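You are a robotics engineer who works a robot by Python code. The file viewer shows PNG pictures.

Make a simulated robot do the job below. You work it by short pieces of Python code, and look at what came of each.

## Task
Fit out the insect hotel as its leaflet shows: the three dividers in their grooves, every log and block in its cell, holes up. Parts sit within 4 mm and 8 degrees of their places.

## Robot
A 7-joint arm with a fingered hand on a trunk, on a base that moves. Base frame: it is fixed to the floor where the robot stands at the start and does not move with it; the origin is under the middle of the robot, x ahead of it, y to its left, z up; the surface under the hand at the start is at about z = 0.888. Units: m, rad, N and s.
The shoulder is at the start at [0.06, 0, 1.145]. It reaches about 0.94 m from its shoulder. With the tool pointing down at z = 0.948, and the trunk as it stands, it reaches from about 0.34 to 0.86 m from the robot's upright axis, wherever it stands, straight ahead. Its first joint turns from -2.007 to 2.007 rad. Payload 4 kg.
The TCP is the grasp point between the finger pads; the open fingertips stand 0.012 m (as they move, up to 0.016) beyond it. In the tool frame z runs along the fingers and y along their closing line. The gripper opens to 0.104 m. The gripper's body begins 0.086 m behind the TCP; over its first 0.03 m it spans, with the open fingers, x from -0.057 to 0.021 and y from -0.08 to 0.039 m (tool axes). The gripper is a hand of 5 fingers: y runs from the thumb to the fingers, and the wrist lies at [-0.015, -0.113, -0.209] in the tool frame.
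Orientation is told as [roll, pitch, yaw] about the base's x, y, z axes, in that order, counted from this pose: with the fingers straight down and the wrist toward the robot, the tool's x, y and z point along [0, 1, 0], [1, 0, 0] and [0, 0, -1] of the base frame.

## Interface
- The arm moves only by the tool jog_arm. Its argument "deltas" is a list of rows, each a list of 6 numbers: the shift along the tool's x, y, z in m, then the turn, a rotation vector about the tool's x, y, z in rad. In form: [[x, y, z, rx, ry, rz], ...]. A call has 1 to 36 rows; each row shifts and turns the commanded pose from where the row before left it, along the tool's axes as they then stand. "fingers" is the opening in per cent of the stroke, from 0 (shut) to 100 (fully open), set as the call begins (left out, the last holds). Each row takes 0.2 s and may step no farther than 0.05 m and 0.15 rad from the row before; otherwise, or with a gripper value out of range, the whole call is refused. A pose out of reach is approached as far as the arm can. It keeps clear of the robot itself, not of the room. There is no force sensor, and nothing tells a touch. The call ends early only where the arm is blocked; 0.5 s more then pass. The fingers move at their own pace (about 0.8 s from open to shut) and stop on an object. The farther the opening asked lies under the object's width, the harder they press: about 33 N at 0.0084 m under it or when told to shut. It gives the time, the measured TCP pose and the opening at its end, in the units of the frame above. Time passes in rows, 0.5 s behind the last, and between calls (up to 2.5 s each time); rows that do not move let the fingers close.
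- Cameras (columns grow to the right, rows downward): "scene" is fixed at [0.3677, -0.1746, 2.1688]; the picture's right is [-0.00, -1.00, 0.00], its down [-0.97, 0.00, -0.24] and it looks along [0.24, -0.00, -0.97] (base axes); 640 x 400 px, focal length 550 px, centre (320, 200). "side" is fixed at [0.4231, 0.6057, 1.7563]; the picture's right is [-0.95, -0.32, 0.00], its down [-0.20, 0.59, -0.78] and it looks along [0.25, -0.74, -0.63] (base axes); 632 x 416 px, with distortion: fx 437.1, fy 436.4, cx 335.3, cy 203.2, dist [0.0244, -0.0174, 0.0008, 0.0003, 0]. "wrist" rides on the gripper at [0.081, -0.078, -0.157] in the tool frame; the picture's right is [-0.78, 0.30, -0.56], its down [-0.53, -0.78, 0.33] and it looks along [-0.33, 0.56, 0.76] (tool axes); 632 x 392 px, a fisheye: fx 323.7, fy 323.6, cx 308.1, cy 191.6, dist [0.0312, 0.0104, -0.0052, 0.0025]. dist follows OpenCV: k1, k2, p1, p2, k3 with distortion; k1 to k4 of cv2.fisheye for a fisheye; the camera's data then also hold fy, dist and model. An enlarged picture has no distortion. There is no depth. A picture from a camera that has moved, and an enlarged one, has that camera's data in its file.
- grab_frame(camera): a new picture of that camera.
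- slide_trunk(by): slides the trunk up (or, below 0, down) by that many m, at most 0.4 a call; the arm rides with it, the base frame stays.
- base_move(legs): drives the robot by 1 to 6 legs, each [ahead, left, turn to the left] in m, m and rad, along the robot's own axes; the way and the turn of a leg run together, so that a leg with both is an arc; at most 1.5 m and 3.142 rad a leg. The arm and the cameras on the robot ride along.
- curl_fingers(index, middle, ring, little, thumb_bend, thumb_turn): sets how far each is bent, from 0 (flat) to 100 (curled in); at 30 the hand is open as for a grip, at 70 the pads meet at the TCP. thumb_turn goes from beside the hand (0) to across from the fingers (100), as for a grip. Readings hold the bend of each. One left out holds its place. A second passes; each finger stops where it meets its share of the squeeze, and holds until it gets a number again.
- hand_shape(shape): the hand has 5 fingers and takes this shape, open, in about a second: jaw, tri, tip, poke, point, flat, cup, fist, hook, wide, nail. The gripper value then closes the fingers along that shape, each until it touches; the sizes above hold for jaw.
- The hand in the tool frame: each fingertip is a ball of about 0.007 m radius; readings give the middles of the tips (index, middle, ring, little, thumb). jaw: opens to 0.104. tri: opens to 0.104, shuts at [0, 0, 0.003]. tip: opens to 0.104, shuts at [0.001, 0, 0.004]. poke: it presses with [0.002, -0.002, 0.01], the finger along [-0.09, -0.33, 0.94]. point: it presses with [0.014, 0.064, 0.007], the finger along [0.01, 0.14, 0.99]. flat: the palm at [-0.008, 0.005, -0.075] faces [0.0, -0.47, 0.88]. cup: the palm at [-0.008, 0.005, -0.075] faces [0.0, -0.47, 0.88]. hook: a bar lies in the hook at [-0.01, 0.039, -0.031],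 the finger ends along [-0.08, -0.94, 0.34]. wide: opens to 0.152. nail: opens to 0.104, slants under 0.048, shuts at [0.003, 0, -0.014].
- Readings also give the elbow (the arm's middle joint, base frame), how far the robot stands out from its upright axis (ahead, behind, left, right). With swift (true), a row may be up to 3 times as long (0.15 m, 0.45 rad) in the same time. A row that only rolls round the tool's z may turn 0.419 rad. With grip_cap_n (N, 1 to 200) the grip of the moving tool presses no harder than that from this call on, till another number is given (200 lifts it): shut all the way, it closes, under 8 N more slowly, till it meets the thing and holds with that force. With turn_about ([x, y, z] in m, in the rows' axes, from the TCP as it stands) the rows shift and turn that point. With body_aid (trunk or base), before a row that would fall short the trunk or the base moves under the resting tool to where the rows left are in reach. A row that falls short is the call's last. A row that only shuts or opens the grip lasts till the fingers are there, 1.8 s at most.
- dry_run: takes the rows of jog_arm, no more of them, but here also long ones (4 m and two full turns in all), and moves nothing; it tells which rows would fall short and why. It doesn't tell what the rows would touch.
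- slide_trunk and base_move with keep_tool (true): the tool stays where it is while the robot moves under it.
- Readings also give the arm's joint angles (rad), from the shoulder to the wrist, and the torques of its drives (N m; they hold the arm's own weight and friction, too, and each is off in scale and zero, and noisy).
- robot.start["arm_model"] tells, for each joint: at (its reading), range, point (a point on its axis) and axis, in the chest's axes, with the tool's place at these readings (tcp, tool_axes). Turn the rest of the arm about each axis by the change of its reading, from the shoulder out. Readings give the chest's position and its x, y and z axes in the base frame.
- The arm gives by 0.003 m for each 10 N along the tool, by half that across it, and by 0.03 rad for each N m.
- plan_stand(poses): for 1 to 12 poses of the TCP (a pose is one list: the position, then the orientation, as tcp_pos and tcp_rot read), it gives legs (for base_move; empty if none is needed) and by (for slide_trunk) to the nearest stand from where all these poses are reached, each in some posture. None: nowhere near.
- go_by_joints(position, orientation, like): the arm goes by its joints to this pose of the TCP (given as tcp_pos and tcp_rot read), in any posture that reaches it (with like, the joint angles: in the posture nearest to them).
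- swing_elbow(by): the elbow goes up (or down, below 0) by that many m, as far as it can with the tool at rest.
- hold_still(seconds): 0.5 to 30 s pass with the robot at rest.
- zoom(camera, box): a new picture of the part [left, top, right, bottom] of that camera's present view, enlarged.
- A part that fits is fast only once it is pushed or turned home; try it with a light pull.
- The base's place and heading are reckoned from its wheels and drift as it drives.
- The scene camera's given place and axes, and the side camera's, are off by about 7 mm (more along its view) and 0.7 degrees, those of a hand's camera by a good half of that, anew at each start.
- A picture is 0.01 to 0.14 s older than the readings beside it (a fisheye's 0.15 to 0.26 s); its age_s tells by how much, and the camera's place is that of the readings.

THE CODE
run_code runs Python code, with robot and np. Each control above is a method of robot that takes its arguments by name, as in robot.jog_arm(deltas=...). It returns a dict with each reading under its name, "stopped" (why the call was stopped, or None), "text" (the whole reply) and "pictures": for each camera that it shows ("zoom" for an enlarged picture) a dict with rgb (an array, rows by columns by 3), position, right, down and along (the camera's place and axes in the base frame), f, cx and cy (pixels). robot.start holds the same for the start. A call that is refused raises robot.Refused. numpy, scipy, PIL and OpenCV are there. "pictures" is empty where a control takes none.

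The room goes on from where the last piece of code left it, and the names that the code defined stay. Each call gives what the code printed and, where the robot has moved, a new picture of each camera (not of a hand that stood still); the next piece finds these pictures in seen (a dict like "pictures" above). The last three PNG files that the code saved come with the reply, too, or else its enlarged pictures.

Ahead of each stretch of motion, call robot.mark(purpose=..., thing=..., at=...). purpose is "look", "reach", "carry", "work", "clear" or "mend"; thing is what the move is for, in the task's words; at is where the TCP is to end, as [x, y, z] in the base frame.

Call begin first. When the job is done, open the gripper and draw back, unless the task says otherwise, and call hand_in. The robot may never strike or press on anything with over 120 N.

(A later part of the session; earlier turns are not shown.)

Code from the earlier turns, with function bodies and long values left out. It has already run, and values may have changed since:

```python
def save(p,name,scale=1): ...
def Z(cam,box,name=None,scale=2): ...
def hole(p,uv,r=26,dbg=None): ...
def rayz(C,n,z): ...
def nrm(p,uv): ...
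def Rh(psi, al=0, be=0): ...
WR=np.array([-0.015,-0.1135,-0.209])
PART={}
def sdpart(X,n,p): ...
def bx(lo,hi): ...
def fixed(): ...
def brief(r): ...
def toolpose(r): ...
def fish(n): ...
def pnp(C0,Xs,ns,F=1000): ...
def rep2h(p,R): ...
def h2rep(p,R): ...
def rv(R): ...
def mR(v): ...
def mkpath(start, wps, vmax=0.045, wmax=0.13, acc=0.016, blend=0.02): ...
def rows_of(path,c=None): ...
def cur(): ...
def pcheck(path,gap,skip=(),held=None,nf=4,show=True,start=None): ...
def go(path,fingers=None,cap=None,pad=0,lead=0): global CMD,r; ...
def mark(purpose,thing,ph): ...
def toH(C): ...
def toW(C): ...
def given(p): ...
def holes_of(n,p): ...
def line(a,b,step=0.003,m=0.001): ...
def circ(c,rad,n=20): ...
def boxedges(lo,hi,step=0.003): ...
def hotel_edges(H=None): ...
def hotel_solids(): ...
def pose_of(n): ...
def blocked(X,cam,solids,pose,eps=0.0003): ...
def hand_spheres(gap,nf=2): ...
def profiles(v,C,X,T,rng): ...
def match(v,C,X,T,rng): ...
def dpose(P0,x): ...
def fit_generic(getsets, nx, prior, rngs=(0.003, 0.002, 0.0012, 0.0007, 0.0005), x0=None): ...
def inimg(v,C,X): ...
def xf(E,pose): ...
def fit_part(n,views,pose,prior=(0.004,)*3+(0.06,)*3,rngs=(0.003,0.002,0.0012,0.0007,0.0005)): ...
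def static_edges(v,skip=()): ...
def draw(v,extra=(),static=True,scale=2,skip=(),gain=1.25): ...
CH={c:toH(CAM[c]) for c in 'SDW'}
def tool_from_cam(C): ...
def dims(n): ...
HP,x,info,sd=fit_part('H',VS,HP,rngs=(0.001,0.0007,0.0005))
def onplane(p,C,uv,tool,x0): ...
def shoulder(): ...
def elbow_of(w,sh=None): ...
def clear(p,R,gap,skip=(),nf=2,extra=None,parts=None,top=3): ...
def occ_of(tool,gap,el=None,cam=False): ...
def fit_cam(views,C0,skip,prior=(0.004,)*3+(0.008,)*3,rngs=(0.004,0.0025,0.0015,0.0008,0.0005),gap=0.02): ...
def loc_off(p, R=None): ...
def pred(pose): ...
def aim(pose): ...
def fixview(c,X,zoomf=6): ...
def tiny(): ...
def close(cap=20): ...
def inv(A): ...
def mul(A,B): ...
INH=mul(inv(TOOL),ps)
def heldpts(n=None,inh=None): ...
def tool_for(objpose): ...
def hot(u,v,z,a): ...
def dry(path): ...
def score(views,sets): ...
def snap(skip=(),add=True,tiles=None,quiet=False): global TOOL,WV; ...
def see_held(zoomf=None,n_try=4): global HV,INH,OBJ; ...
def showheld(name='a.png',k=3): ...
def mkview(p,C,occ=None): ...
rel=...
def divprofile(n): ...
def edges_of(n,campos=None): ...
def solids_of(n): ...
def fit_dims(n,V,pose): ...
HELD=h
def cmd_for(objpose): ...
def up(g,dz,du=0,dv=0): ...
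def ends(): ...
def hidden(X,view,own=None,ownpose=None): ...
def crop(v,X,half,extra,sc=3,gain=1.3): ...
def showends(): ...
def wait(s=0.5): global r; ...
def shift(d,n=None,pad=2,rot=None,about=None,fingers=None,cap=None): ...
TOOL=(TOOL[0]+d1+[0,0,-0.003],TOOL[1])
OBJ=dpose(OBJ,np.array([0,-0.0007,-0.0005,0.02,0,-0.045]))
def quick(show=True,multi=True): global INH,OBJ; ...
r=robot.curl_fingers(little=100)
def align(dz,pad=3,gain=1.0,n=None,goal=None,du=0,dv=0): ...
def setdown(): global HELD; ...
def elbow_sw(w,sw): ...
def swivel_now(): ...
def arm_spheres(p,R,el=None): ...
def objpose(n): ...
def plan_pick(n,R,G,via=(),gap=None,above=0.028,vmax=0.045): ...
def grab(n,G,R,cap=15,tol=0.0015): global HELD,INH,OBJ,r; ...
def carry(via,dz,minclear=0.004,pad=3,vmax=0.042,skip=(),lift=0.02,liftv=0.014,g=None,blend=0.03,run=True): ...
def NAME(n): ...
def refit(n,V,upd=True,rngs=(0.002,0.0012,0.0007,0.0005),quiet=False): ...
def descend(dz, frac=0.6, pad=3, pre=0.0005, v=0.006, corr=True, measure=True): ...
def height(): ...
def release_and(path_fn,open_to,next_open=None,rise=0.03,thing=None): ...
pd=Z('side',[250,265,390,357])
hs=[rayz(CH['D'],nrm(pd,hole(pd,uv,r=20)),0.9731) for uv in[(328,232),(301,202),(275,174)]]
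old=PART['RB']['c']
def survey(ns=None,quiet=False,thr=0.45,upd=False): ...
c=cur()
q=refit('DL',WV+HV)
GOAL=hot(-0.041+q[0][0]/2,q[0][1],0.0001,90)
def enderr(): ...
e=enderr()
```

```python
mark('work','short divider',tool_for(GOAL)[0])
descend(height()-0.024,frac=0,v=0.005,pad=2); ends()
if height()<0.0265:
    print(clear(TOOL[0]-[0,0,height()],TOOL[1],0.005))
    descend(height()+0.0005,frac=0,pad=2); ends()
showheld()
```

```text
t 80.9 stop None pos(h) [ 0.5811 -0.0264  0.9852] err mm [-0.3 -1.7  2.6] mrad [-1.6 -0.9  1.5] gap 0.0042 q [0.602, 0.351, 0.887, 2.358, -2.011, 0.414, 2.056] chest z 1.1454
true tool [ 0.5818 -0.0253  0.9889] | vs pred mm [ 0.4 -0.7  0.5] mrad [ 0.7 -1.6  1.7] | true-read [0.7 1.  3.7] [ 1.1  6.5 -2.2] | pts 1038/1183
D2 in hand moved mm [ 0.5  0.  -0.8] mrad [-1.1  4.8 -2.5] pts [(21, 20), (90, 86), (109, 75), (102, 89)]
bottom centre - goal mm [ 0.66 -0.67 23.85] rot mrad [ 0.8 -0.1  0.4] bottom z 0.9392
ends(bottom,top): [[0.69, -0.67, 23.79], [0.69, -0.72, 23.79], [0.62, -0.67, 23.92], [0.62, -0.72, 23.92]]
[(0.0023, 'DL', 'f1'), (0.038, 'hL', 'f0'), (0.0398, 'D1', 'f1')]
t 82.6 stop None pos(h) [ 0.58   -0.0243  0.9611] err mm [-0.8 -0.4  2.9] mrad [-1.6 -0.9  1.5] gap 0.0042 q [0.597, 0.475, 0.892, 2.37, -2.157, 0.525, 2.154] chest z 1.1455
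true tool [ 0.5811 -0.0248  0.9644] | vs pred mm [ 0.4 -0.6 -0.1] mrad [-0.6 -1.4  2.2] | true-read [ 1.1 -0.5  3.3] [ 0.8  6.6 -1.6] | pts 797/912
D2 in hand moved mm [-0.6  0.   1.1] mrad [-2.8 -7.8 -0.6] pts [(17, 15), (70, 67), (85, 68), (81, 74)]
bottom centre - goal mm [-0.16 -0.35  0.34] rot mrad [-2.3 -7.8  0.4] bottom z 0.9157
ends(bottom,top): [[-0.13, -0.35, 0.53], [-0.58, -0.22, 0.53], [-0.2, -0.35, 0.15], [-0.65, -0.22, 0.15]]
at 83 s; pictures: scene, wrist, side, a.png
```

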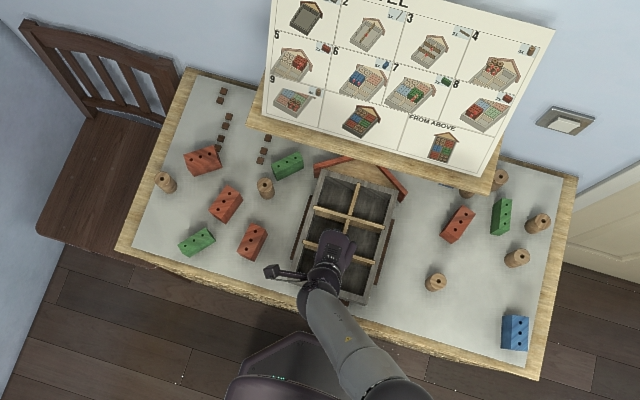

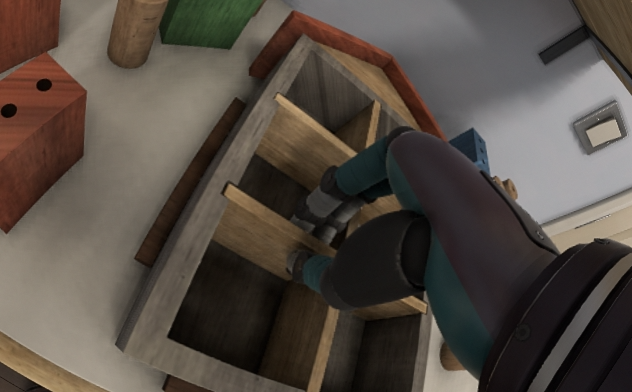

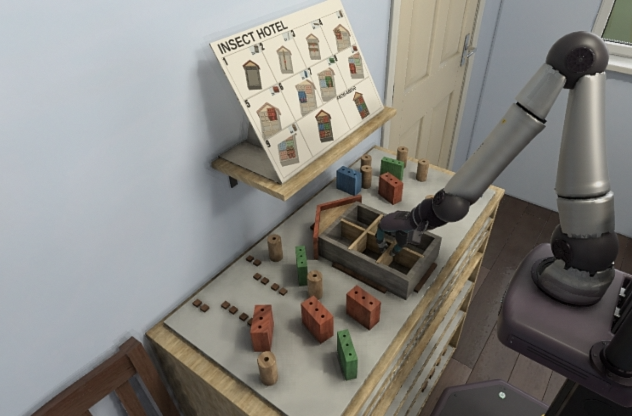

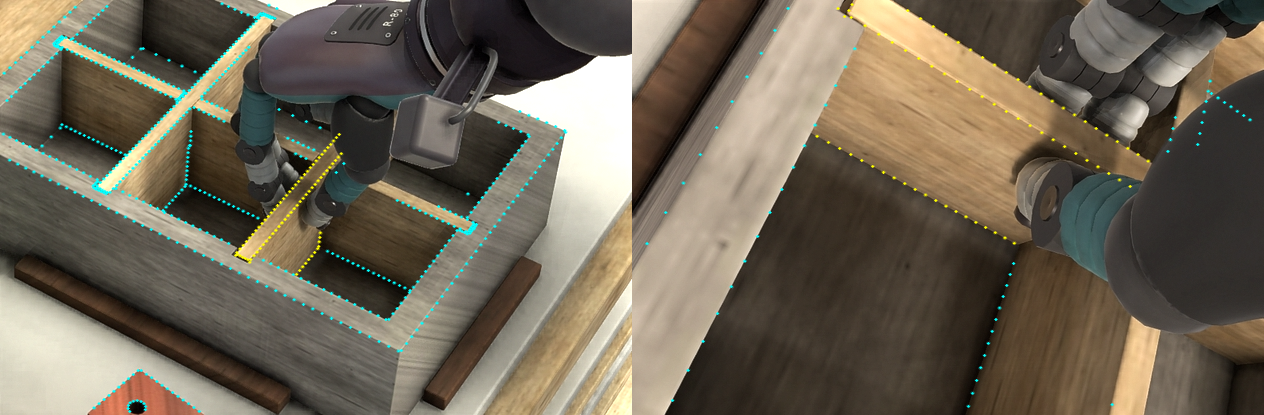

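```python
setdown()
for n in('DL','D1','D2'): refit(n,WV+HV)
DEPTH=0.0075   # tip centres below the top face
def gripT(c,R,dx=0,depth=DEPTH): return np.asarray(c,float)+[0,0,-depth]-R@np.array([dx,0,0.0035])
def evalpose(c,R,gap,skip,dzs=(0,),parts=None,dx=0):
    G=gripT(c,R,dx); cl=min(clear(G+[0,0,dz],R,gap,skip=skip,top=1,parts=parts)[0] for dz in dzs); return cl,round(float(np.linalg.norm(G+R@WR-shoulder())),3)
for n in('LB','LA','LD','LE','LF'):
    out=[]
    for al in(0,15):
        for psi in range(-40,121,20):
            cl,L=evalpose(PART[n]['c'],Rh(psi,al,1),0.048,[n],(0,0.04,0.085)); out.append('%d/%d:%.0f%s(%.2f)'%(psi,al,cl[0]*1000,cl[1][:2],L))
    print(n,' '.join(out))
ZT=0.0124
for du,dv in[(0.1005,0.0595),(0.1005,0.0225),(0.0635,0.0595),(0.0635,0.0225)]:
    out=[]
    for al in(0,15):
        for psi in(-30,0,45,90):
            cl,L=evalpose(hot(du,dv,ZT,0)[0],Rh(psi,al,1),0.036,[],(0.03,0.065,0.078)); out.append('%d/%d:%.0f%s'%(psi,al,cl[0]*1000,cl[2]))
    print(du,dv,' '.join(out))
```

```text
DL in hotel mm [-0.07 -0.05  0.24] yaw 179.95 tilt mrad [0.2 8.2] pts 247/288
D1 in hotel mm [40.18  0.33  0.28] yaw 90.03 tilt mrad [-7.1  1.7] pts 338/380
D2 in hotel mm [-41.74  -0.31   0.44] yaw 90.02 tilt mrad [-7.8  2.3] pts 223/250
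LB -40/0:-6GB(0.50) -20/0:-2GB(0.46) 0/0:-6GB(0.44) 20/0:2GB(0.43) 40/0:14GB(0.44) 60/0:18sh(0.46) 80/0:2sh(0.50) 100/0:-33sh(0.54) 120/0:-51sh(0.58) -40/15:-8GB(0.55) -20/15:-3GB(0.51) 0/15:-4GB(0.47) 20/15:5GB(0.44) 40/15:15GB(0.42) 60/15:26GB(0.43) 80/15:22RB(0.45) 100/15:13sh(0.48) 120/15:-23sh(0.53)
LA -40/0:12RA(0.63) -20/0:15RA(0.59) 0/0:23RA(0.56) 20/0:31RA(0.53) 40/0:33RA(0.53) 60/0:38RA(0.53) 80/0:40RA(0.56) 100/0:28RA(0.59) 120/0:19RA(0.63) -40/15:14RA(0.69) -20/15:18RA(0.65) 0/15:26RA(0.60) 20/15:37RA(0.56) 40/15:48RA(0.54) 60/15:51RA(0.52) 80/15:40RA(0.52) 100/15:29RA(0.54) 120/15:21RA(0.58)
LD -40/0:54ta(0.32) -20/0:54ta(0.32) 0/0:53RD(0.34) 20/0:54ta(0.37) 40/0:54ta(0.41) 60/0:54ta(0.45) 80/0:54ta(0.49) 100/0:54ta(0.52) 120/0:54ta(0.54) -40/15:53ta(0.34) -20/15:53ta(0.31) 0/15:53ta(0.31) 20/15:53ta(0.33) 40/15:53ta(0.36) 60/15:53ta(0.40) 80/15:53ta(0.44) 100/15:53ta(0.48) 120/15:53ta(0.51)
LE -40/0:32sh(0.49) -20/0:31LF(0.50) 0/0:26GC(0.52) 20/0:19GC(0.56) 40/0:16GC(0.60) 60/0:15GC(0.64) 80/0:25GC(0.68) 100/0:32GC(0.70) 120/0:34GC(0.72) -40/15:-4sh(0.49) -20/15:30LF(0.48) 0/15:22GC(0.49) 20/15:17GC(0.51) 40/15:16GC(0.55) 60/15:18GC(0.59) 80/15:28GC(0.63) 100/15:39GC(0.67) 120/15:48GC(0.70)
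LF -40/0:33sh(0.58) -20/0:34LE(0.59) 0/0:36LE(0.61) 20/0:44LE(0.65) 40/0:38GC(0.69) 60/0:31GC(0.73) 80/0:28GC(0.76) 100/0:24GC(0.79) 120/0:24GC(0.81) -40/15:0sh(0.59) -20/15:5sh(0.57) 0/15:33LE(0.58) 20/15:38LE(0.60) 40/15:34GC(0.63) 60/15:29GC(0.67) 80/15:27GC(0.72) 100/15:25GC(0.76) 120/15:26GC(0.79)
0.1005 0.0595 -30/0:11cam 0/0:15palm 45/0:-5palm 90/0:-54wrist -30/15:-10cam 0/15:8palm 45/15:2palm 90/15:-15wrist
0.1005 0.0225 -30/0:11cam 0/0:15palm 45/0:-5palm 90/0:-54wrist -30/15:-10cam 0/15:8palm 45/15:2palm 90/15:-15wrist
0.0635 0.0595 -30/0:27th 0/0:27th 45/0:17palm 90/0:-19wrist -30/15:27th 0/15:24palm 45/15:22palm 90/15:14palm
0.0635 0.0225 -30/0:27th 0/0:27th 45/0:17palm 90/0:-19wrist -30/15:27th 0/15:24palm 45/15:22palm 90/15:14palm
at 83 s; pictures: none, as the robot has not moved
```

```python
def letgo(thing,open_to,rise=0.03,back=(0,0),lead=2):
    c=cur(); e=c[0]+[back[0],back[1],rise]; mark('clear',thing,e)
    go(mkpath(c,([(c[0]+[0,0,rise*0.6],c[1],0.02)] if any(back) else [])+[(e,c[1],0.02)]),fingers=open_to,lead=lead)
def pick(n,psi,al,via=(),be=1.0,extra=0.014,dx=0,minclear=0.004,above=0.022,cap=15,run=True,depth=DEPTH,skip=()):
    global PSI
    if survey([n],quiet=True,upd=True): print('part not where expected'); return False
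    R=Rh(psi,al,be); G=gripT(PART[n]['c'],R,dx,depth); gap=dims(n)[1]+extra; PSI=psi
    if n[0]=='L': G=G+R[:,1]*0.0007
    c=cur(); via=[(np.array(w[0],float),R if w[1] is None else w[1]) for w in via]
    path=plan_pick(n,R,G,via=via,above=above)
    o=pcheck([pred(q) for q in path],gap,skip=skip); print('reach',np.linalg.norm(G+R@WR-shoulder()).round(3))
    if o[0][1][0]<minclear or not run: print('NOT RUN'); return False
    mark('reach',NAME(n),G); go(path,fingers=gap/0.00104,pad=2); grab(n,G,R,cap=cap); return True
letgo('short divider',17)
c=cur()
ok=pick('LB',45,0,via=[(c[0]+[0.01,0.03,0.025],Rh(8,0,1))])
if ok: showheld()
```

```text
t 84.7 stop None pos(h) [ 0.5795 -0.025   0.9903] err mm [-1.2 -1.   2.1] mrad [-1.6 -0.9  1.5] gap 0.0182 q [0.607, 0.319, 0.888, 2.36, -1.974, 0.391, 2.03] chest z 1.1454
12 rows; clearances:
   ('LB', (0.0063, 'th', [0.681, 0.156, 0.971]))
   ('DL', (0.0139, 'f1', [0.581, -0.023, 0.991]))
   ('GB', (0.0171, 'f1', [0.681, 0.156, 0.971]))
   ('D2', (0.0238, 'th', [0.581, -0.023, 0.991]))
   ('hL', (0.0262, 'th', [0.624, 0.061, 1.01]))
reach 0.443
t 87.6 stop None pos(h) [0.681  0.1557 0.9662] err mm [ 0.5 -0.5  2. ] mrad [-5.4  5.9  1.4] gap 0.049 q [0.361, 0.904, 1.014, 1.784, -1.316, 0.38, 0.562] chest z 1.1444
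true tool [0.6818 0.1551 0.9702] | vs pred mm [ 0.6 -1.   1.2] mrad [-5.6 -0.4  2.6] | true-read [ 0.8 -0.6  4. ] [-3.   2.9 -2.2] | pts 996/1085
off grip mm (x,y,z tool) [-1.1 -0.3 -1.2] mrad [-5.4 -0.4  2.6] swivel -42
t 89.1 stop None pos(h) [0.681  0.1556 0.9663] err mm [ 0.6 -0.6  2.1] mrad [-5.4  5.9  1.4] gap 0.0309 q [0.361, 0.902, 1.014, 1.784, -1.318, 0.38, 0.564] chest z 1.1444
gap 0.03 [60.0, 60.0, 99.0, 100.0, 58.0, 100.0] [ 0.0076  0.0214  0.0042 -0.01    0.0204  0.0048  0.     -0.0227  0.0027]
true tool [0.6818 0.1551 0.9693] | vs pred mm [ 0.2 -0.2 -0.6] mrad [ 0.3 -1.  -0.6] | true-read [ 0.8 -0.5  2.9] [-1.7  1.9 -3.2] | pts 867/930
LB in hand moved mm [0.6 0.3 0.4] mrad [-14.6 -10.5 -17.6] pts [(111, 102), (111, 76)]
at 90 s; pictures: scene, wrist, side, a.png
```

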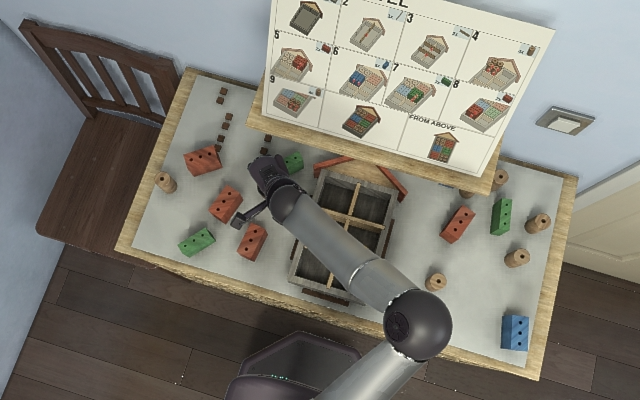

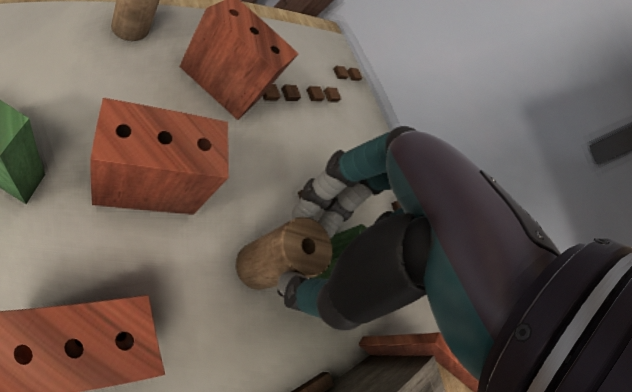

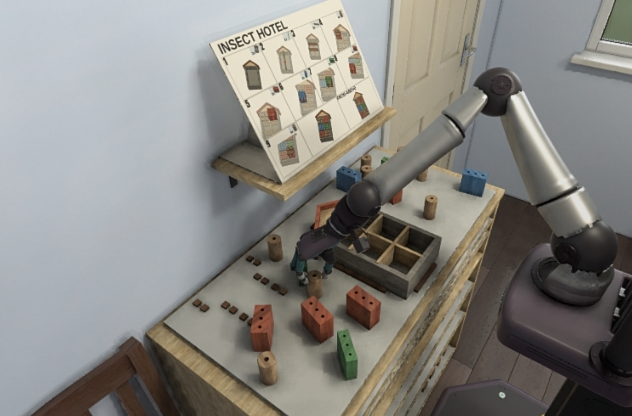

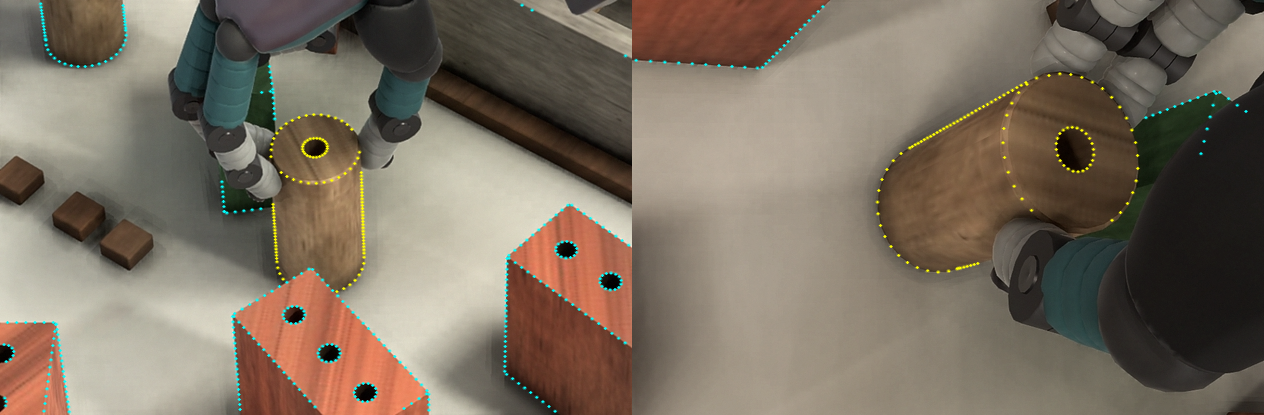

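```python
_sh=see_held
def see_held(zoomf=None,n_try=4):
    global OBJ,INH
    _sh(zoomf,n_try)
    if HELD[0]=='L':
        z=OBJ[1][:,2]; x=TOOL[1][:,1]-z*(TOOL[1][:,1]@z); x/=np.linalg.norm(x); OBJ=(OBJ[0],np.c_[x,np.cross(z,x),z]); INH=mul(inv(TOOL),OBJ)
    return OBJ
see_held()
ZT=0.0125
def cell(iu,iv):
    # inner limits (u0,u1,v0,v1) in the hotel frame; iu 0 front..2 back, iv 0 right, 1 left
    q={n:mul(inv(HP),pose_of(n))[0] for n in('DL','D1','D2')}
    us=[(-0.119,q['D2'][0]-0.004),(q['D2'][0]+0.004,q['D1'][0]-0.004),(q['D1'][0]+0.004,0.119)][iu]
    vs=[(-0.078,q['DL'][1]-0.004),(q['DL'][1]+0.004,0.078)][iv]; return np.array(us+vs)
print(cell(2,1))
RL=0.01785
GOAL=hot(0.119-RL-0.0015,0.078-RL-0.0015,ZT,0); c=cur()
if carry([(c[0]+[0,0,0.085],Rh(35,0,1)),([0.705,0.035,1.053],None)],0.058+0.006): showheld()
```

```text
LB in hand moved mm [0. 0. 0.] mrad [ -0.   -0.  -17.6] pts [(111, 100), (112, 80)]
[0.0442 0.119  0.0039 0.078 ]
14 rows; clearances:
   ('hL', (0.0075, 'held', [0.723, 0.009, 1.045]))
   ('hB', (0.0075, 'held', [0.723, 0.009, 1.045]))
   ('roof', (0.0155, 'held', [0.723, 0.009, 1.045]))
   ('GB', (0.016, 'f1', [0.682, 0.155, 0.972]))
   ('shelf', (0.0247, 'palm', [0.705, 0.04, 1.057]))
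t 93.5 stop None pos(h) [0.7214 0.0096 1.0434] err mm [-0.1  0.2  2.7] mrad [-2.7  3.6  2. ] gap 0.03 q [0.468, 0.562, 0.869, 1.829, -1.253, 0.531, 1.178] chest z 1.1442
true tool [0.7214 0.0092 1.0451] | vs pred mm [-1.3  0.1 -0.1] mrad [-1.2 -1.2  2.8] | true-read [ 0.  -0.4  1.7] [-1.4  2.3 -1.4] | pts 1070/1320
LB in hand moved mm [ 0.4 -0.2 -0.5] mrad [ -3.3   1.5 -46. ] pts [(111, 101), (118, 98)]
bottom centre - goal mm [-0.99 -0.47 63.49] rot mrad [-4.3  0.4  2.7] bottom z 0.9788
at 94 s; pictures: scene, wrist, side, a.png
```

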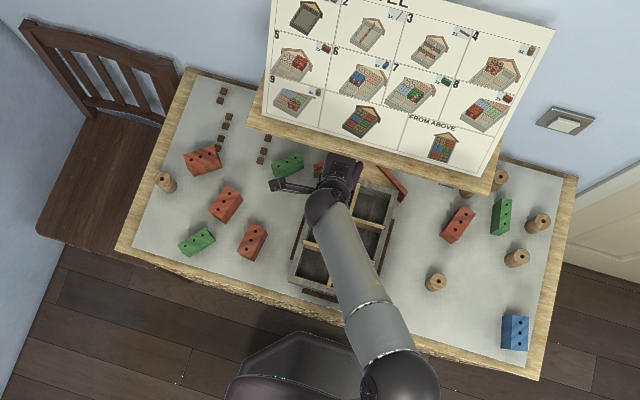

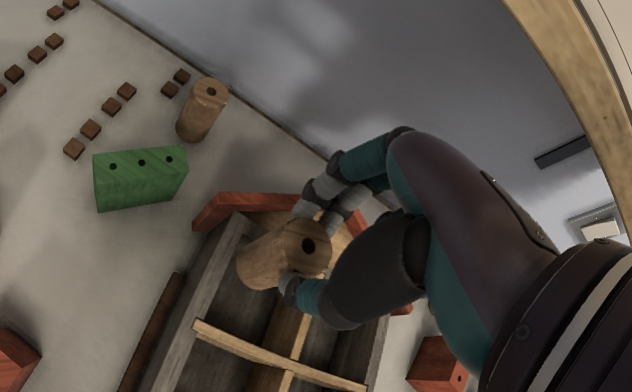

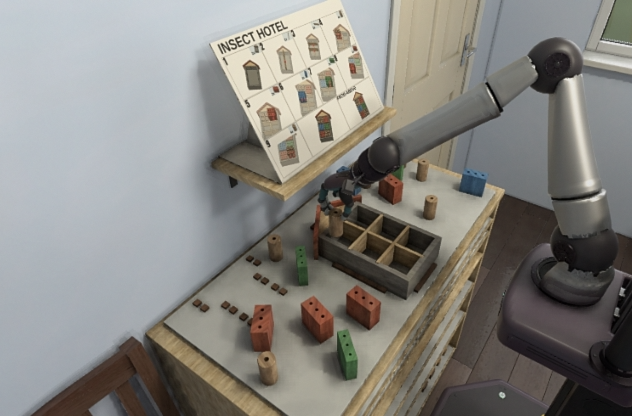

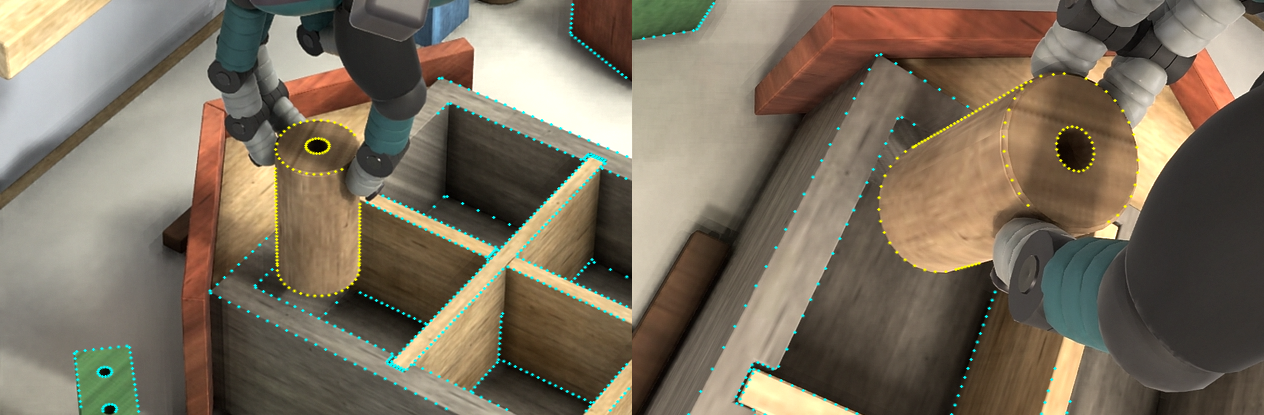

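```python
def tipdepth():
    t=TOOL[0]+np.array(r['fingertips'])[[0,1,4]]@TOOL[1].T; return float(OBJ[0][2]-(t[:,2]-[0.007,0.007,0.008]).min())
def lower(goal,hf,entry=None,v=0.011,frac=0.7,tail=0.012):
    global GOAL
    GOAL=goal; H=dims(HELD)[2]; b=OBJ[0]+OBJ[1]@[0,0,-H]; c=cur()
    w=(np.cross(OBJ[1][:,2],goal[1][:,2]) if HELD[0]=='L' else rv(goal[1]@OBJ[1].T))*frac; Q=mR(w); a=TOOL[0]-b; R_=Q@c[1]; base=c[0]+Q@a-a
    gb=goal[0]+goal[1]@[0,0,-H]; h0=float(((b-gb)@HP[1])[2]); upv=HP[1][:,2]
    fin=base+(gb+upv*hf-b); wps=[]
    if entry is None: st=(base-upv*0.0005,R_); wps=[(base+upv*(hf+tail-h0),R_,v),(fin,R_,0.006)]
    else:
        eb=entry[0]+entry[1]@[0,0,-H]; st=(base+(eb+upv*(h0-0.0005)-b),R_); wps=[(base+(eb+upv*(hf+tail)-b),R_,v),(fin,R_,0.006)]
    go([st]+mkpath(st,wps,acc=0.006,blend=0.006),pad=2); snap(); see_held(); rel()
print('tip depth',tipdepth())
lower(hot(0.119-RL-0.0002,0.078-RL-0.0002,ZT,0),tipdepth()-0.0125+0.0007); showheld()
```

```text
tip depth 0.0151780488302935
t 96.0 stop None pos(h) [0.7224 0.0109 0.9825] err mm [-1.4 -0.2  1.9] mrad [1.2 5.9 3.2] gap 0.03 q [0.344, 0.649, 0.7, 1.855, -1.511, 0.44, 1.442] chest z 1.1442
true tool [0.7239 0.0099 0.9857] | vs pred mm [-0.1 -0.8  0. ] mrad [0.9 2.3 2.7] | true-read [ 1.6 -1.   3.2] [-1.7  3.5 -2. ] | pts 744/861
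LB in hand moved mm [ 0.5 -0.4 -1. ] mrad [  5.    8.3 -41.1] pts [(78, 59), (66, 49)]
bottom centre - goal mm [ 0.03 -0.8   3.01] rot mrad [ 7.7 11.7  3.4] bottom z 0.9183
at 96 s; pictures: scene, wrist, side, a.png
```

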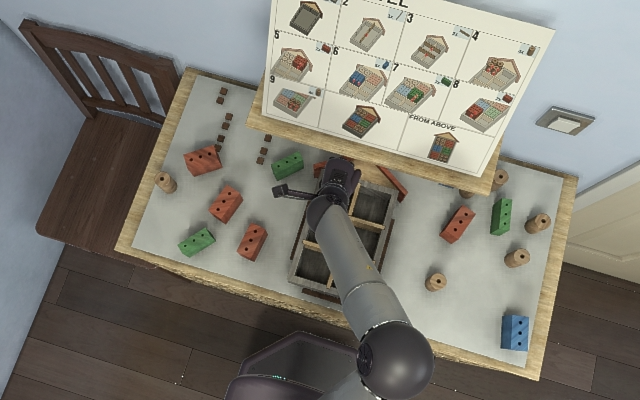

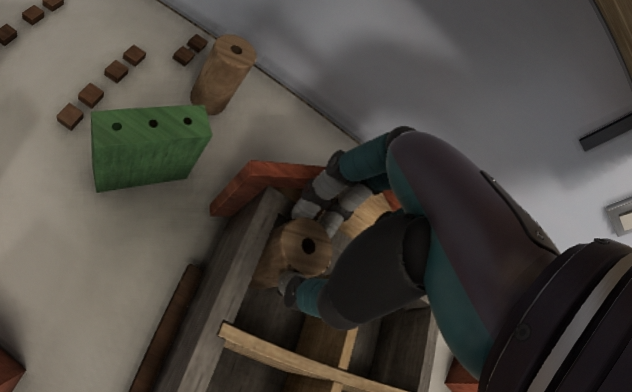

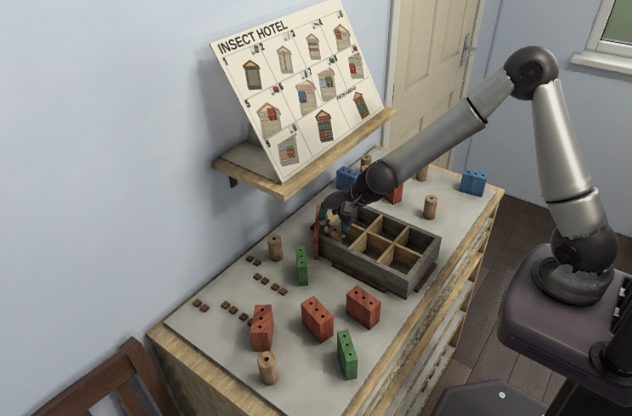

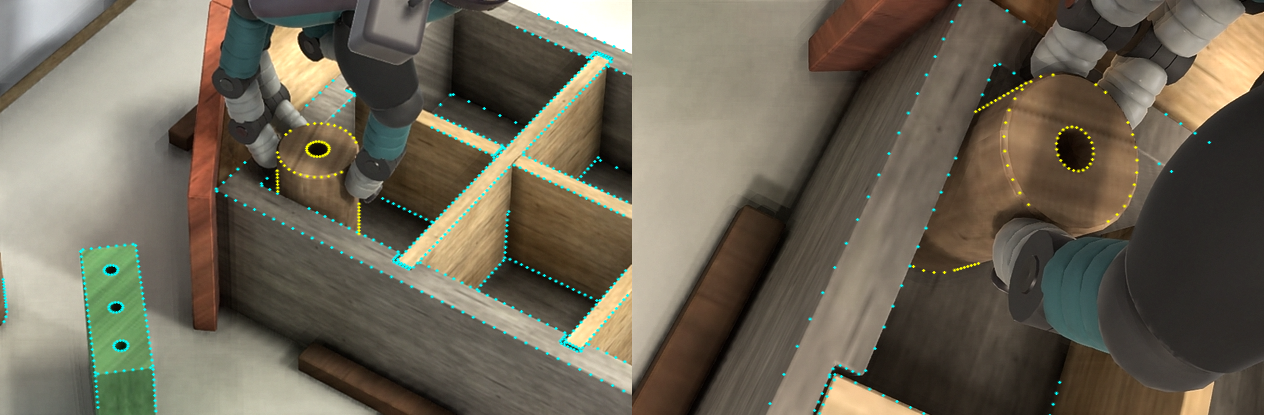

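```python
shift([0,0.0013,0],n=1,pad=0)
def finish(open_to=None,rise=0.03,back=(0,0),lead=2,goal=None):
    global OBJ
    n=HELD; g=goal or GOAL
    letgo(NAME(n),open_to or (dims(n)[1]+0.010)/0.00104,rise,back,lead); OBJ=g; setdown(); return n
def check(ns,show=True,wr=False):
    global TOOL
    TOOL=pred(cur()); X=np.mean([PART[n]['c'] for n in ns],0); V=[fixview('D',X),fixview('S',X)]
    for n in ns: refit(n,V+(WV if wr else []),rngs=(0.003,0.002,0.0012,0.0007,0.0005))
    if show: save(np.hstack([crop(v,X,190,[],sc=2) for v in V]),'a.png')
finish(); check(['LB'])
```

```text
t 96.7 stop None pos(h) [0.7235 0.0103 0.9825] err mm [-0.2 -2.1  1.9] mrad [1.2 6.9 2.2] gap 0.03 q [0.353, 0.656, 0.717, 1.855, -1.518, 0.452, 1.445] chest z 1.1443
t 98.8 stop None pos(h) [0.7238 0.0119 1.0124] err mm [ 0.1 -0.4  1.8] mrad [-0.8  5.9  0.1] gap 0.0457 q [0.398, 0.606, 0.78, 1.84, -1.363, 0.482, 1.295] chest z 1.1443
LB in hotel mm [98.95 61.55 15.11] yaw 0.0 tilt mrad [-5.3  4. ] pts 73/91
at 99 s; pictures: scene, wrist, side, a.png
```

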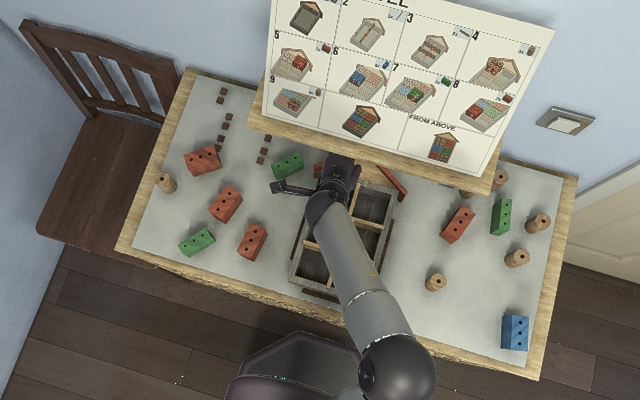

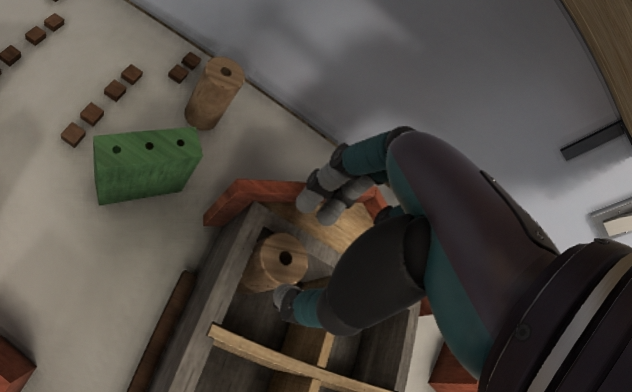

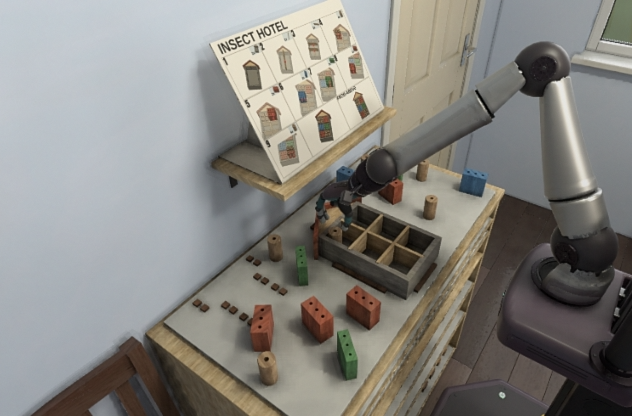

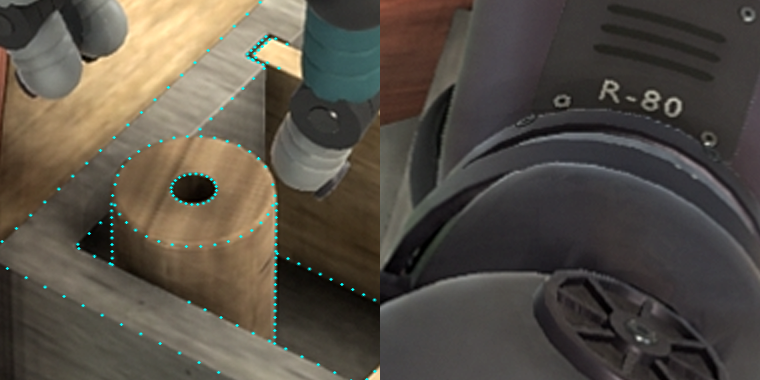

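```python
PART['LB']=dict(c=hot(0.1004,0.059,ZT,0)[0],a=0.)
def check(ns,show=True,wr=False):
    X=np.mean([PART[n]['c'] for n in ns],0); V=[fixview('D',X),fixview('S',X)]
    for n in ns:
        VV=V+(WV if wr else [])
        ps,x,info,sd=fit_part(n,VV,pose_of(n),prior=(0.003,0.003,0.0005,0.01,0.01,0.05 if n[0]!='L' else 1e-5),rngs=(0.003,0.002,0.0012,0.0007,0.0005))
        PART[n]=dict(c=ps[0],a=float(np.degrees(np.arctan2(ps[1][1,0],ps[1][0,0]))),R=ps[1]); q=mul(inv(HP),ps)
        print(n,'in hotel mm',(q[0]*1000).round(2),'yaw',round(float(np.degrees(np.arctan2(q[1][1,0],q[1][0,0]))),2),'tilt mrad',(q[1][:2,2]*1000).round(1),'pts',[(a,b) for a,b,_ in info if a])
    if show: save(np.hstack([crop(v,X,190,[],sc=2) for v in V]),'b.png')
c=cur()
ok=pick('LA',20,0,via=[(c[0]+[-0.025,0.05,0.012],Rh(3,0,1))])
if ok: check(['LB'])
```

```text
14 rows; clearances:
   ('LA', (0.0063, 'th', [0.627, 0.384, 0.975]))
   ('RA', (0.0162, 'f1', [0.636, 0.342, 0.999]))
   ('roof', (0.0175, 'f1', [0.723, 0.015, 1.013]))
   ('LB', (0.0206, 'f1', [0.723, 0.015, 1.013]))
   ('RB', (0.024, 'th', [0.654, 0.265, 1.007]))
reach 0.534
t 102.6 stop None pos(h) [0.6259 0.3831 0.9661] err mm [-0.4  0.2  1.8] mrad [-1.7  1.8 -0. ] gap 0.0489 q [-0.433, 0.958, 0.785, 1.429, -1.524, 0.829, 1.499] chest z 1.1448
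true tool [0.6271 0.3821 0.9689] | vs pred mm [ 0.3 -1.7 -0.2] mrad [ 3.  -3.   3.9] | true-read [ 1.2 -1.   2.8] [-2.1  5.3 -0.3] | pts 225/238
off grip mm (x,y,z tool) [-1.7 -0.3  0.2] mrad [ 3.  -3.   3.9] swivel -34
t 104.1 stop None pos(h) [0.6259 0.383  0.9662] err mm [-0.4  0.1  1.9] mrad [-1.7  1.8 -0. ] gap 0.0279 q [-0.433, 0.958, 0.785, 1.429, -1.524, 0.829, 1.499] chest z 1.1448
gap 0.0304 [59.0, 60.0, 99.0, 100.0, 58.0, 100.0] [ 0.0087  0.0213  0.004  -0.0085  0.02    0.0036 -0.001  -0.023   0.003 ]
true tool [0.6277 0.382  0.9694] | vs pred mm [ 0.6 -0.3  0.4] mrad [ 2.9  2.4 -1.8] | true-read [ 1.8 -1.   3.4] [ 0.4  8.1 -2.6] | pts 94/97
LA in hand moved mm [0.5 0.9 0.8] mrad [-17.8  -7.7 -46.3] pts [(114, 99), (99, 80), (8, 8)]
LB in hotel mm [100.78  58.88  12.17] yaw -0.01 tilt mrad [-7.1 -0.7] pts [(79, 60), (143, 86)]
at 105 s; pictures: scene, wrist, side, b.png
```

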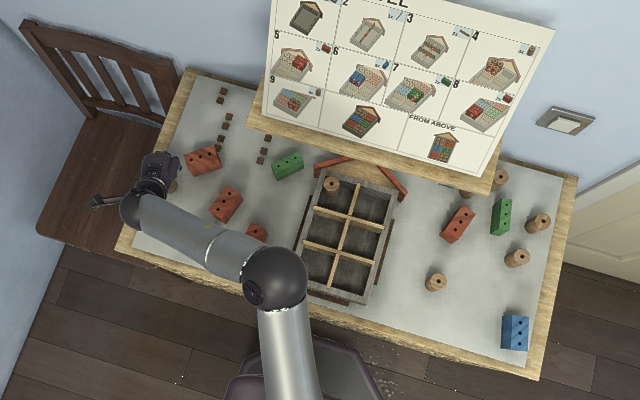

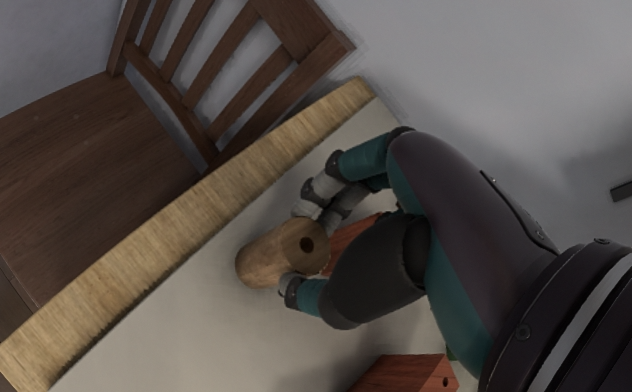

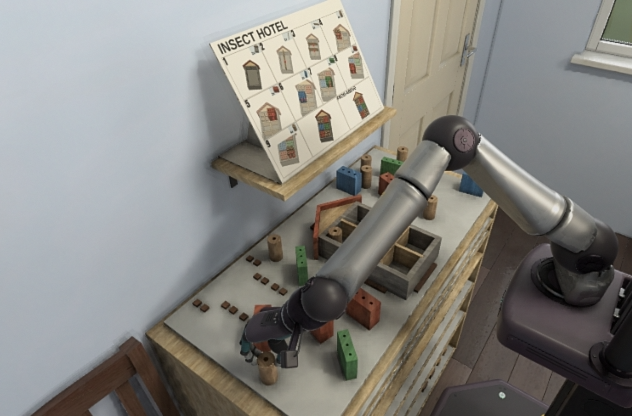

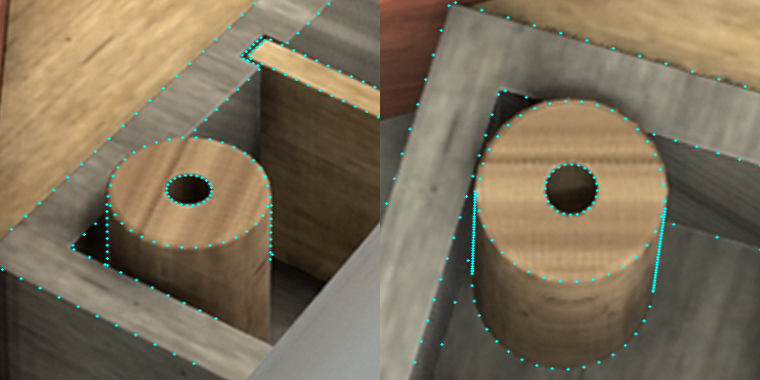

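```python
GOAL=hot(0.088,0.0237,ZT,0); c=cur()
if carry([(c[0]+[0,-0.01,0.088],Rh(17,0,1)),([0.665,0.06,1.057],None),([0.70,-0.018,1.054],None)],0.058+0.006,minclear=0.002):
    print('tip depth',tipdepth())
    lower(hot(0.119-RL+0.0004,0.00395+RL-0.0003,ZT,0),tipdepth()-0.0125+0.001,entry=GOAL,tail=0.02); showheld()
```

```text
18 rows; clearances:
   ('LB', (0.0005, 'held', [0.708, -0.025, 1.049]))
   ('DL', (0.0075, 'held', [0.711, -0.027, 1.045]))
   ('hB', (0.015, 'held', [0.711, -0.027, 1.045]))
   ('RB', (0.0217, 'held', [0.641, 0.259, 1.059]))
   ('hL', (0.0223, 'held', [0.689, 0.007, 1.06]))
NOT RUN
at 105 s; pictures: none, as the robot has not moved
```

```python
GOAL=hot(0.078,0.0245,ZT,0); c=cur()
if carry([(c[0]+[0,-0.01,0.088],Rh(17,0,1)),([0.66,0.06,1.057],None),([0.69,-0.02,1.054],None)],0.058+0.007,minclear=0.003):
    print('tip depth',tipdepth())
    lower(hot(0.119-RL+0.0004,0.00395+RL-0.0003,ZT,0),tipdepth()-0.0125+0.001,entry=hot(0.08,0.0238,ZT,0),tail=0.03); showheld()
```

```text
17 rows; clearances:
   ('LB', (0.0056, 'held', [0.701, -0.027, 1.046]))
   ('DL', (0.0087, 'held', [0.701, -0.027, 1.046]))
   ('D1', (0.0175, 'held', [0.699, -0.025, 1.049]))
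   ('RB', (0.0216, 'held', [0.641, 0.241, 1.059]))
   ('hL', (0.0225, 'held', [0.678, 0.013, 1.06]))
t 109.1 stop None pos(h) [ 0.701  -0.0289  1.0429] err mm [-0.1 -2.6  1.8] mrad [-5.1  7.   0.1] gap 0.0304 q [0.618, 0.504, 0.909, 1.913, -1.194, 0.454, 1.091] chest z 1.1451
true tool [ 0.7008 -0.0283  1.0468] | vs pred mm [-0.7 -1.6  1.1] mrad [-2.2  3.7  0.4] | true-read [-0.2  0.7  3.9] [0.2 3.3 0.2] | pts 1187/1425
LA in hand moved mm [ 0.7 -0.3 -0.2] mrad [ -6.8 -10.9  -0. ] pts [(112, 89), (120, 78)]
bottom centre - goal mm [ 0.5  -2.5  65.98] rot mrad [-8.8 -7.   0.2] bottom z 0.9812
tip depth 0.01578347994238216
t 112.6 stop None pos(h) [ 0.7244 -0.028   0.9811] err mm [ 0.1 -0.9  1.7] mrad [-2.3  5.   0.3] gap 0.0303 q [0.438, 0.639, 0.695, 1.873, -1.478, 0.37, 1.354] chest z 1.1451
true tool [ 0.7243 -0.0276  0.9849] | vs pred mm [-0.2  0.7  0.3] mrad [-2.1 -0.5 -0.1] | true-read [-0.2  0.4  3.8] [-0.5  2.9 -0.8] | pts 867/1036
LA in hand moved mm [-0.2 -0.  -0.2] mrad [ -1.4  14.4 -41.2] pts [(79, 73), (83, 59)]
bottom centre - goal mm [-0.86  1.53  3.99] rot mrad [-1.8  9.9 -0.7] bottom z 0.9192
at 113 s; pictures: scene, wrist, side, a.png
```

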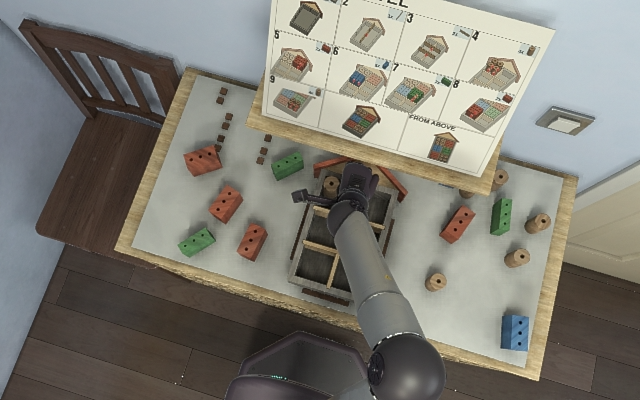

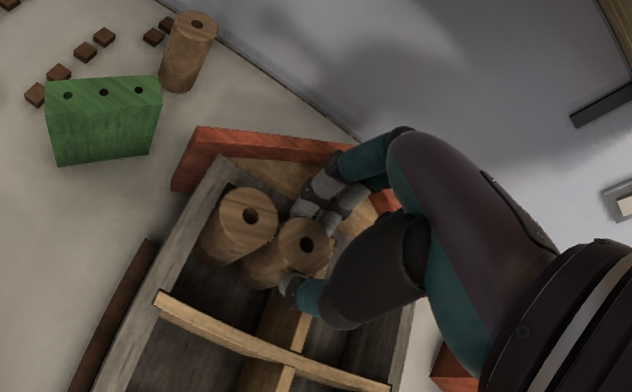

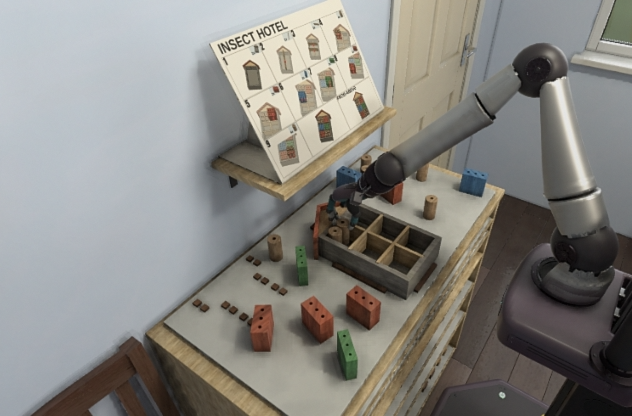

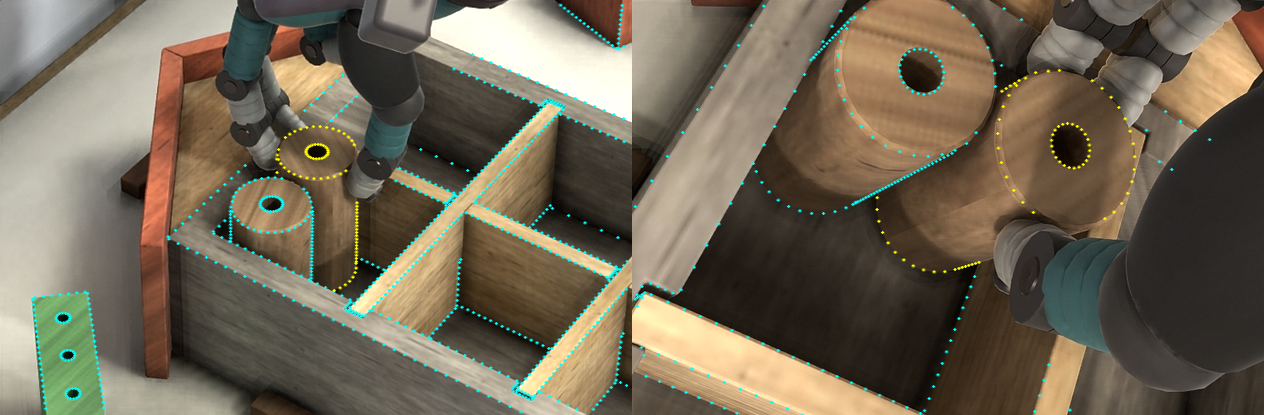

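```python
finish(goal=hot(0.1007,0.023,ZT,0)); c=cur()
ok=pick('LD',0,0,via=[(c[0]+[-0.03,-0.045,0.008],Rh(0,0,1))])
if ok: check(['LB','LA'])
```

```text
t 114.8 stop None pos(h) [ 0.7243 -0.0266  1.0106] err mm [-0.1  0.6  1.2] mrad [-2.3  5.   0.3] gap 0.0465 q [0.497, 0.595, 0.777, 1.855, -1.306, 0.414, 1.182] chest z 1.1451
12 rows; clearances:
   ('LD', (0.0062, 'th', [0.585, -0.274, 0.978]))
   ('roof', (0.0159, 'f1', [0.723, -0.03, 1.011]))
   ('LA', (0.0197, 'f0', [0.723, -0.03, 1.011]))
   ('LB', (0.0277, 'f0', [0.723, -0.03, 1.011]))
   ('hB', (0.0278, 'f1', [0.723, -0.03, 1.011]))
reach 0.337
t 118.3 stop None pos(h) [ 0.586  -0.2746  0.9662] err mm [0.9 0.1 2.4] mrad [-2.2  2.3 -1.3] gap 0.0493 q [1.461, 0.677, 1.012, 2.138, -1.251, 0.147, 0.475] chest z 1.1453
true tool [ 0.5863 -0.2751  0.9694] | vs pred mm [ 1.7 -0.1  0.4] mrad [-4.6  1.8  0.9] | true-read [ 0.4 -0.5  3.2] [-0.5  4.4 -0.3] | pts 702/836
off grip mm (x,y,z tool) [-0.1  1.7 -0.4] mrad [-4.5  1.8  0.9] swivel -32
t 119.1 stop None pos(h) [ 0.5843 -0.2749  0.9663] err mm [ 0.9 -0.3  2.9] mrad [-2.2  2.3 -1.3] gap 0.0493 q [1.464, 0.674, 1.011, 2.143, -1.251, 0.141, 0.475] chest z 1.1453
t 120.6 stop None pos(h) [ 0.5842 -0.2748  0.9665] err mm [ 0.7 -0.2  3.1] mrad [-2.2  2.3 -1.3] gap 0.0302 q [1.466, 0.674, 1.012, 2.143, -1.251, 0.141, 0.475] chest z 1.1453
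gap 0.0294 [60.0, 60.0, 99.0, 100.0, 58.0, 100.0] [ 0.0086  0.02    0.0049 -0.009   0.0196  0.0038  0.0007 -0.0245  0.0035]
true tool [ 0.5848 -0.2744  0.969 ] | vs pred mm [0.4 0.5 0. ] mrad [-0.5  0.7  0.2] | true-read [0.7 0.3 2.5] [-0.4  4.8 -0.2] | pts 603/721
LD in hand moved mm [ 0.7 -0.5  0.3] mrad [ 14.9   7.5 -41. ] pts [(107, 97), (121, 96), (59, 41)]
LB in hotel mm [100.97  59.03  12.02] yaw -0.0 tilt mrad [-6.7  8.4] pts [(92, 73), (111, 71)]
LA in hotel mm [100.86  22.55  12.21] yaw 0.0 tilt mrad [-6.   7.1] pts [(102, 81), (130, 81)]
at 122 s; pictures: scene, wrist, side, b.png
```

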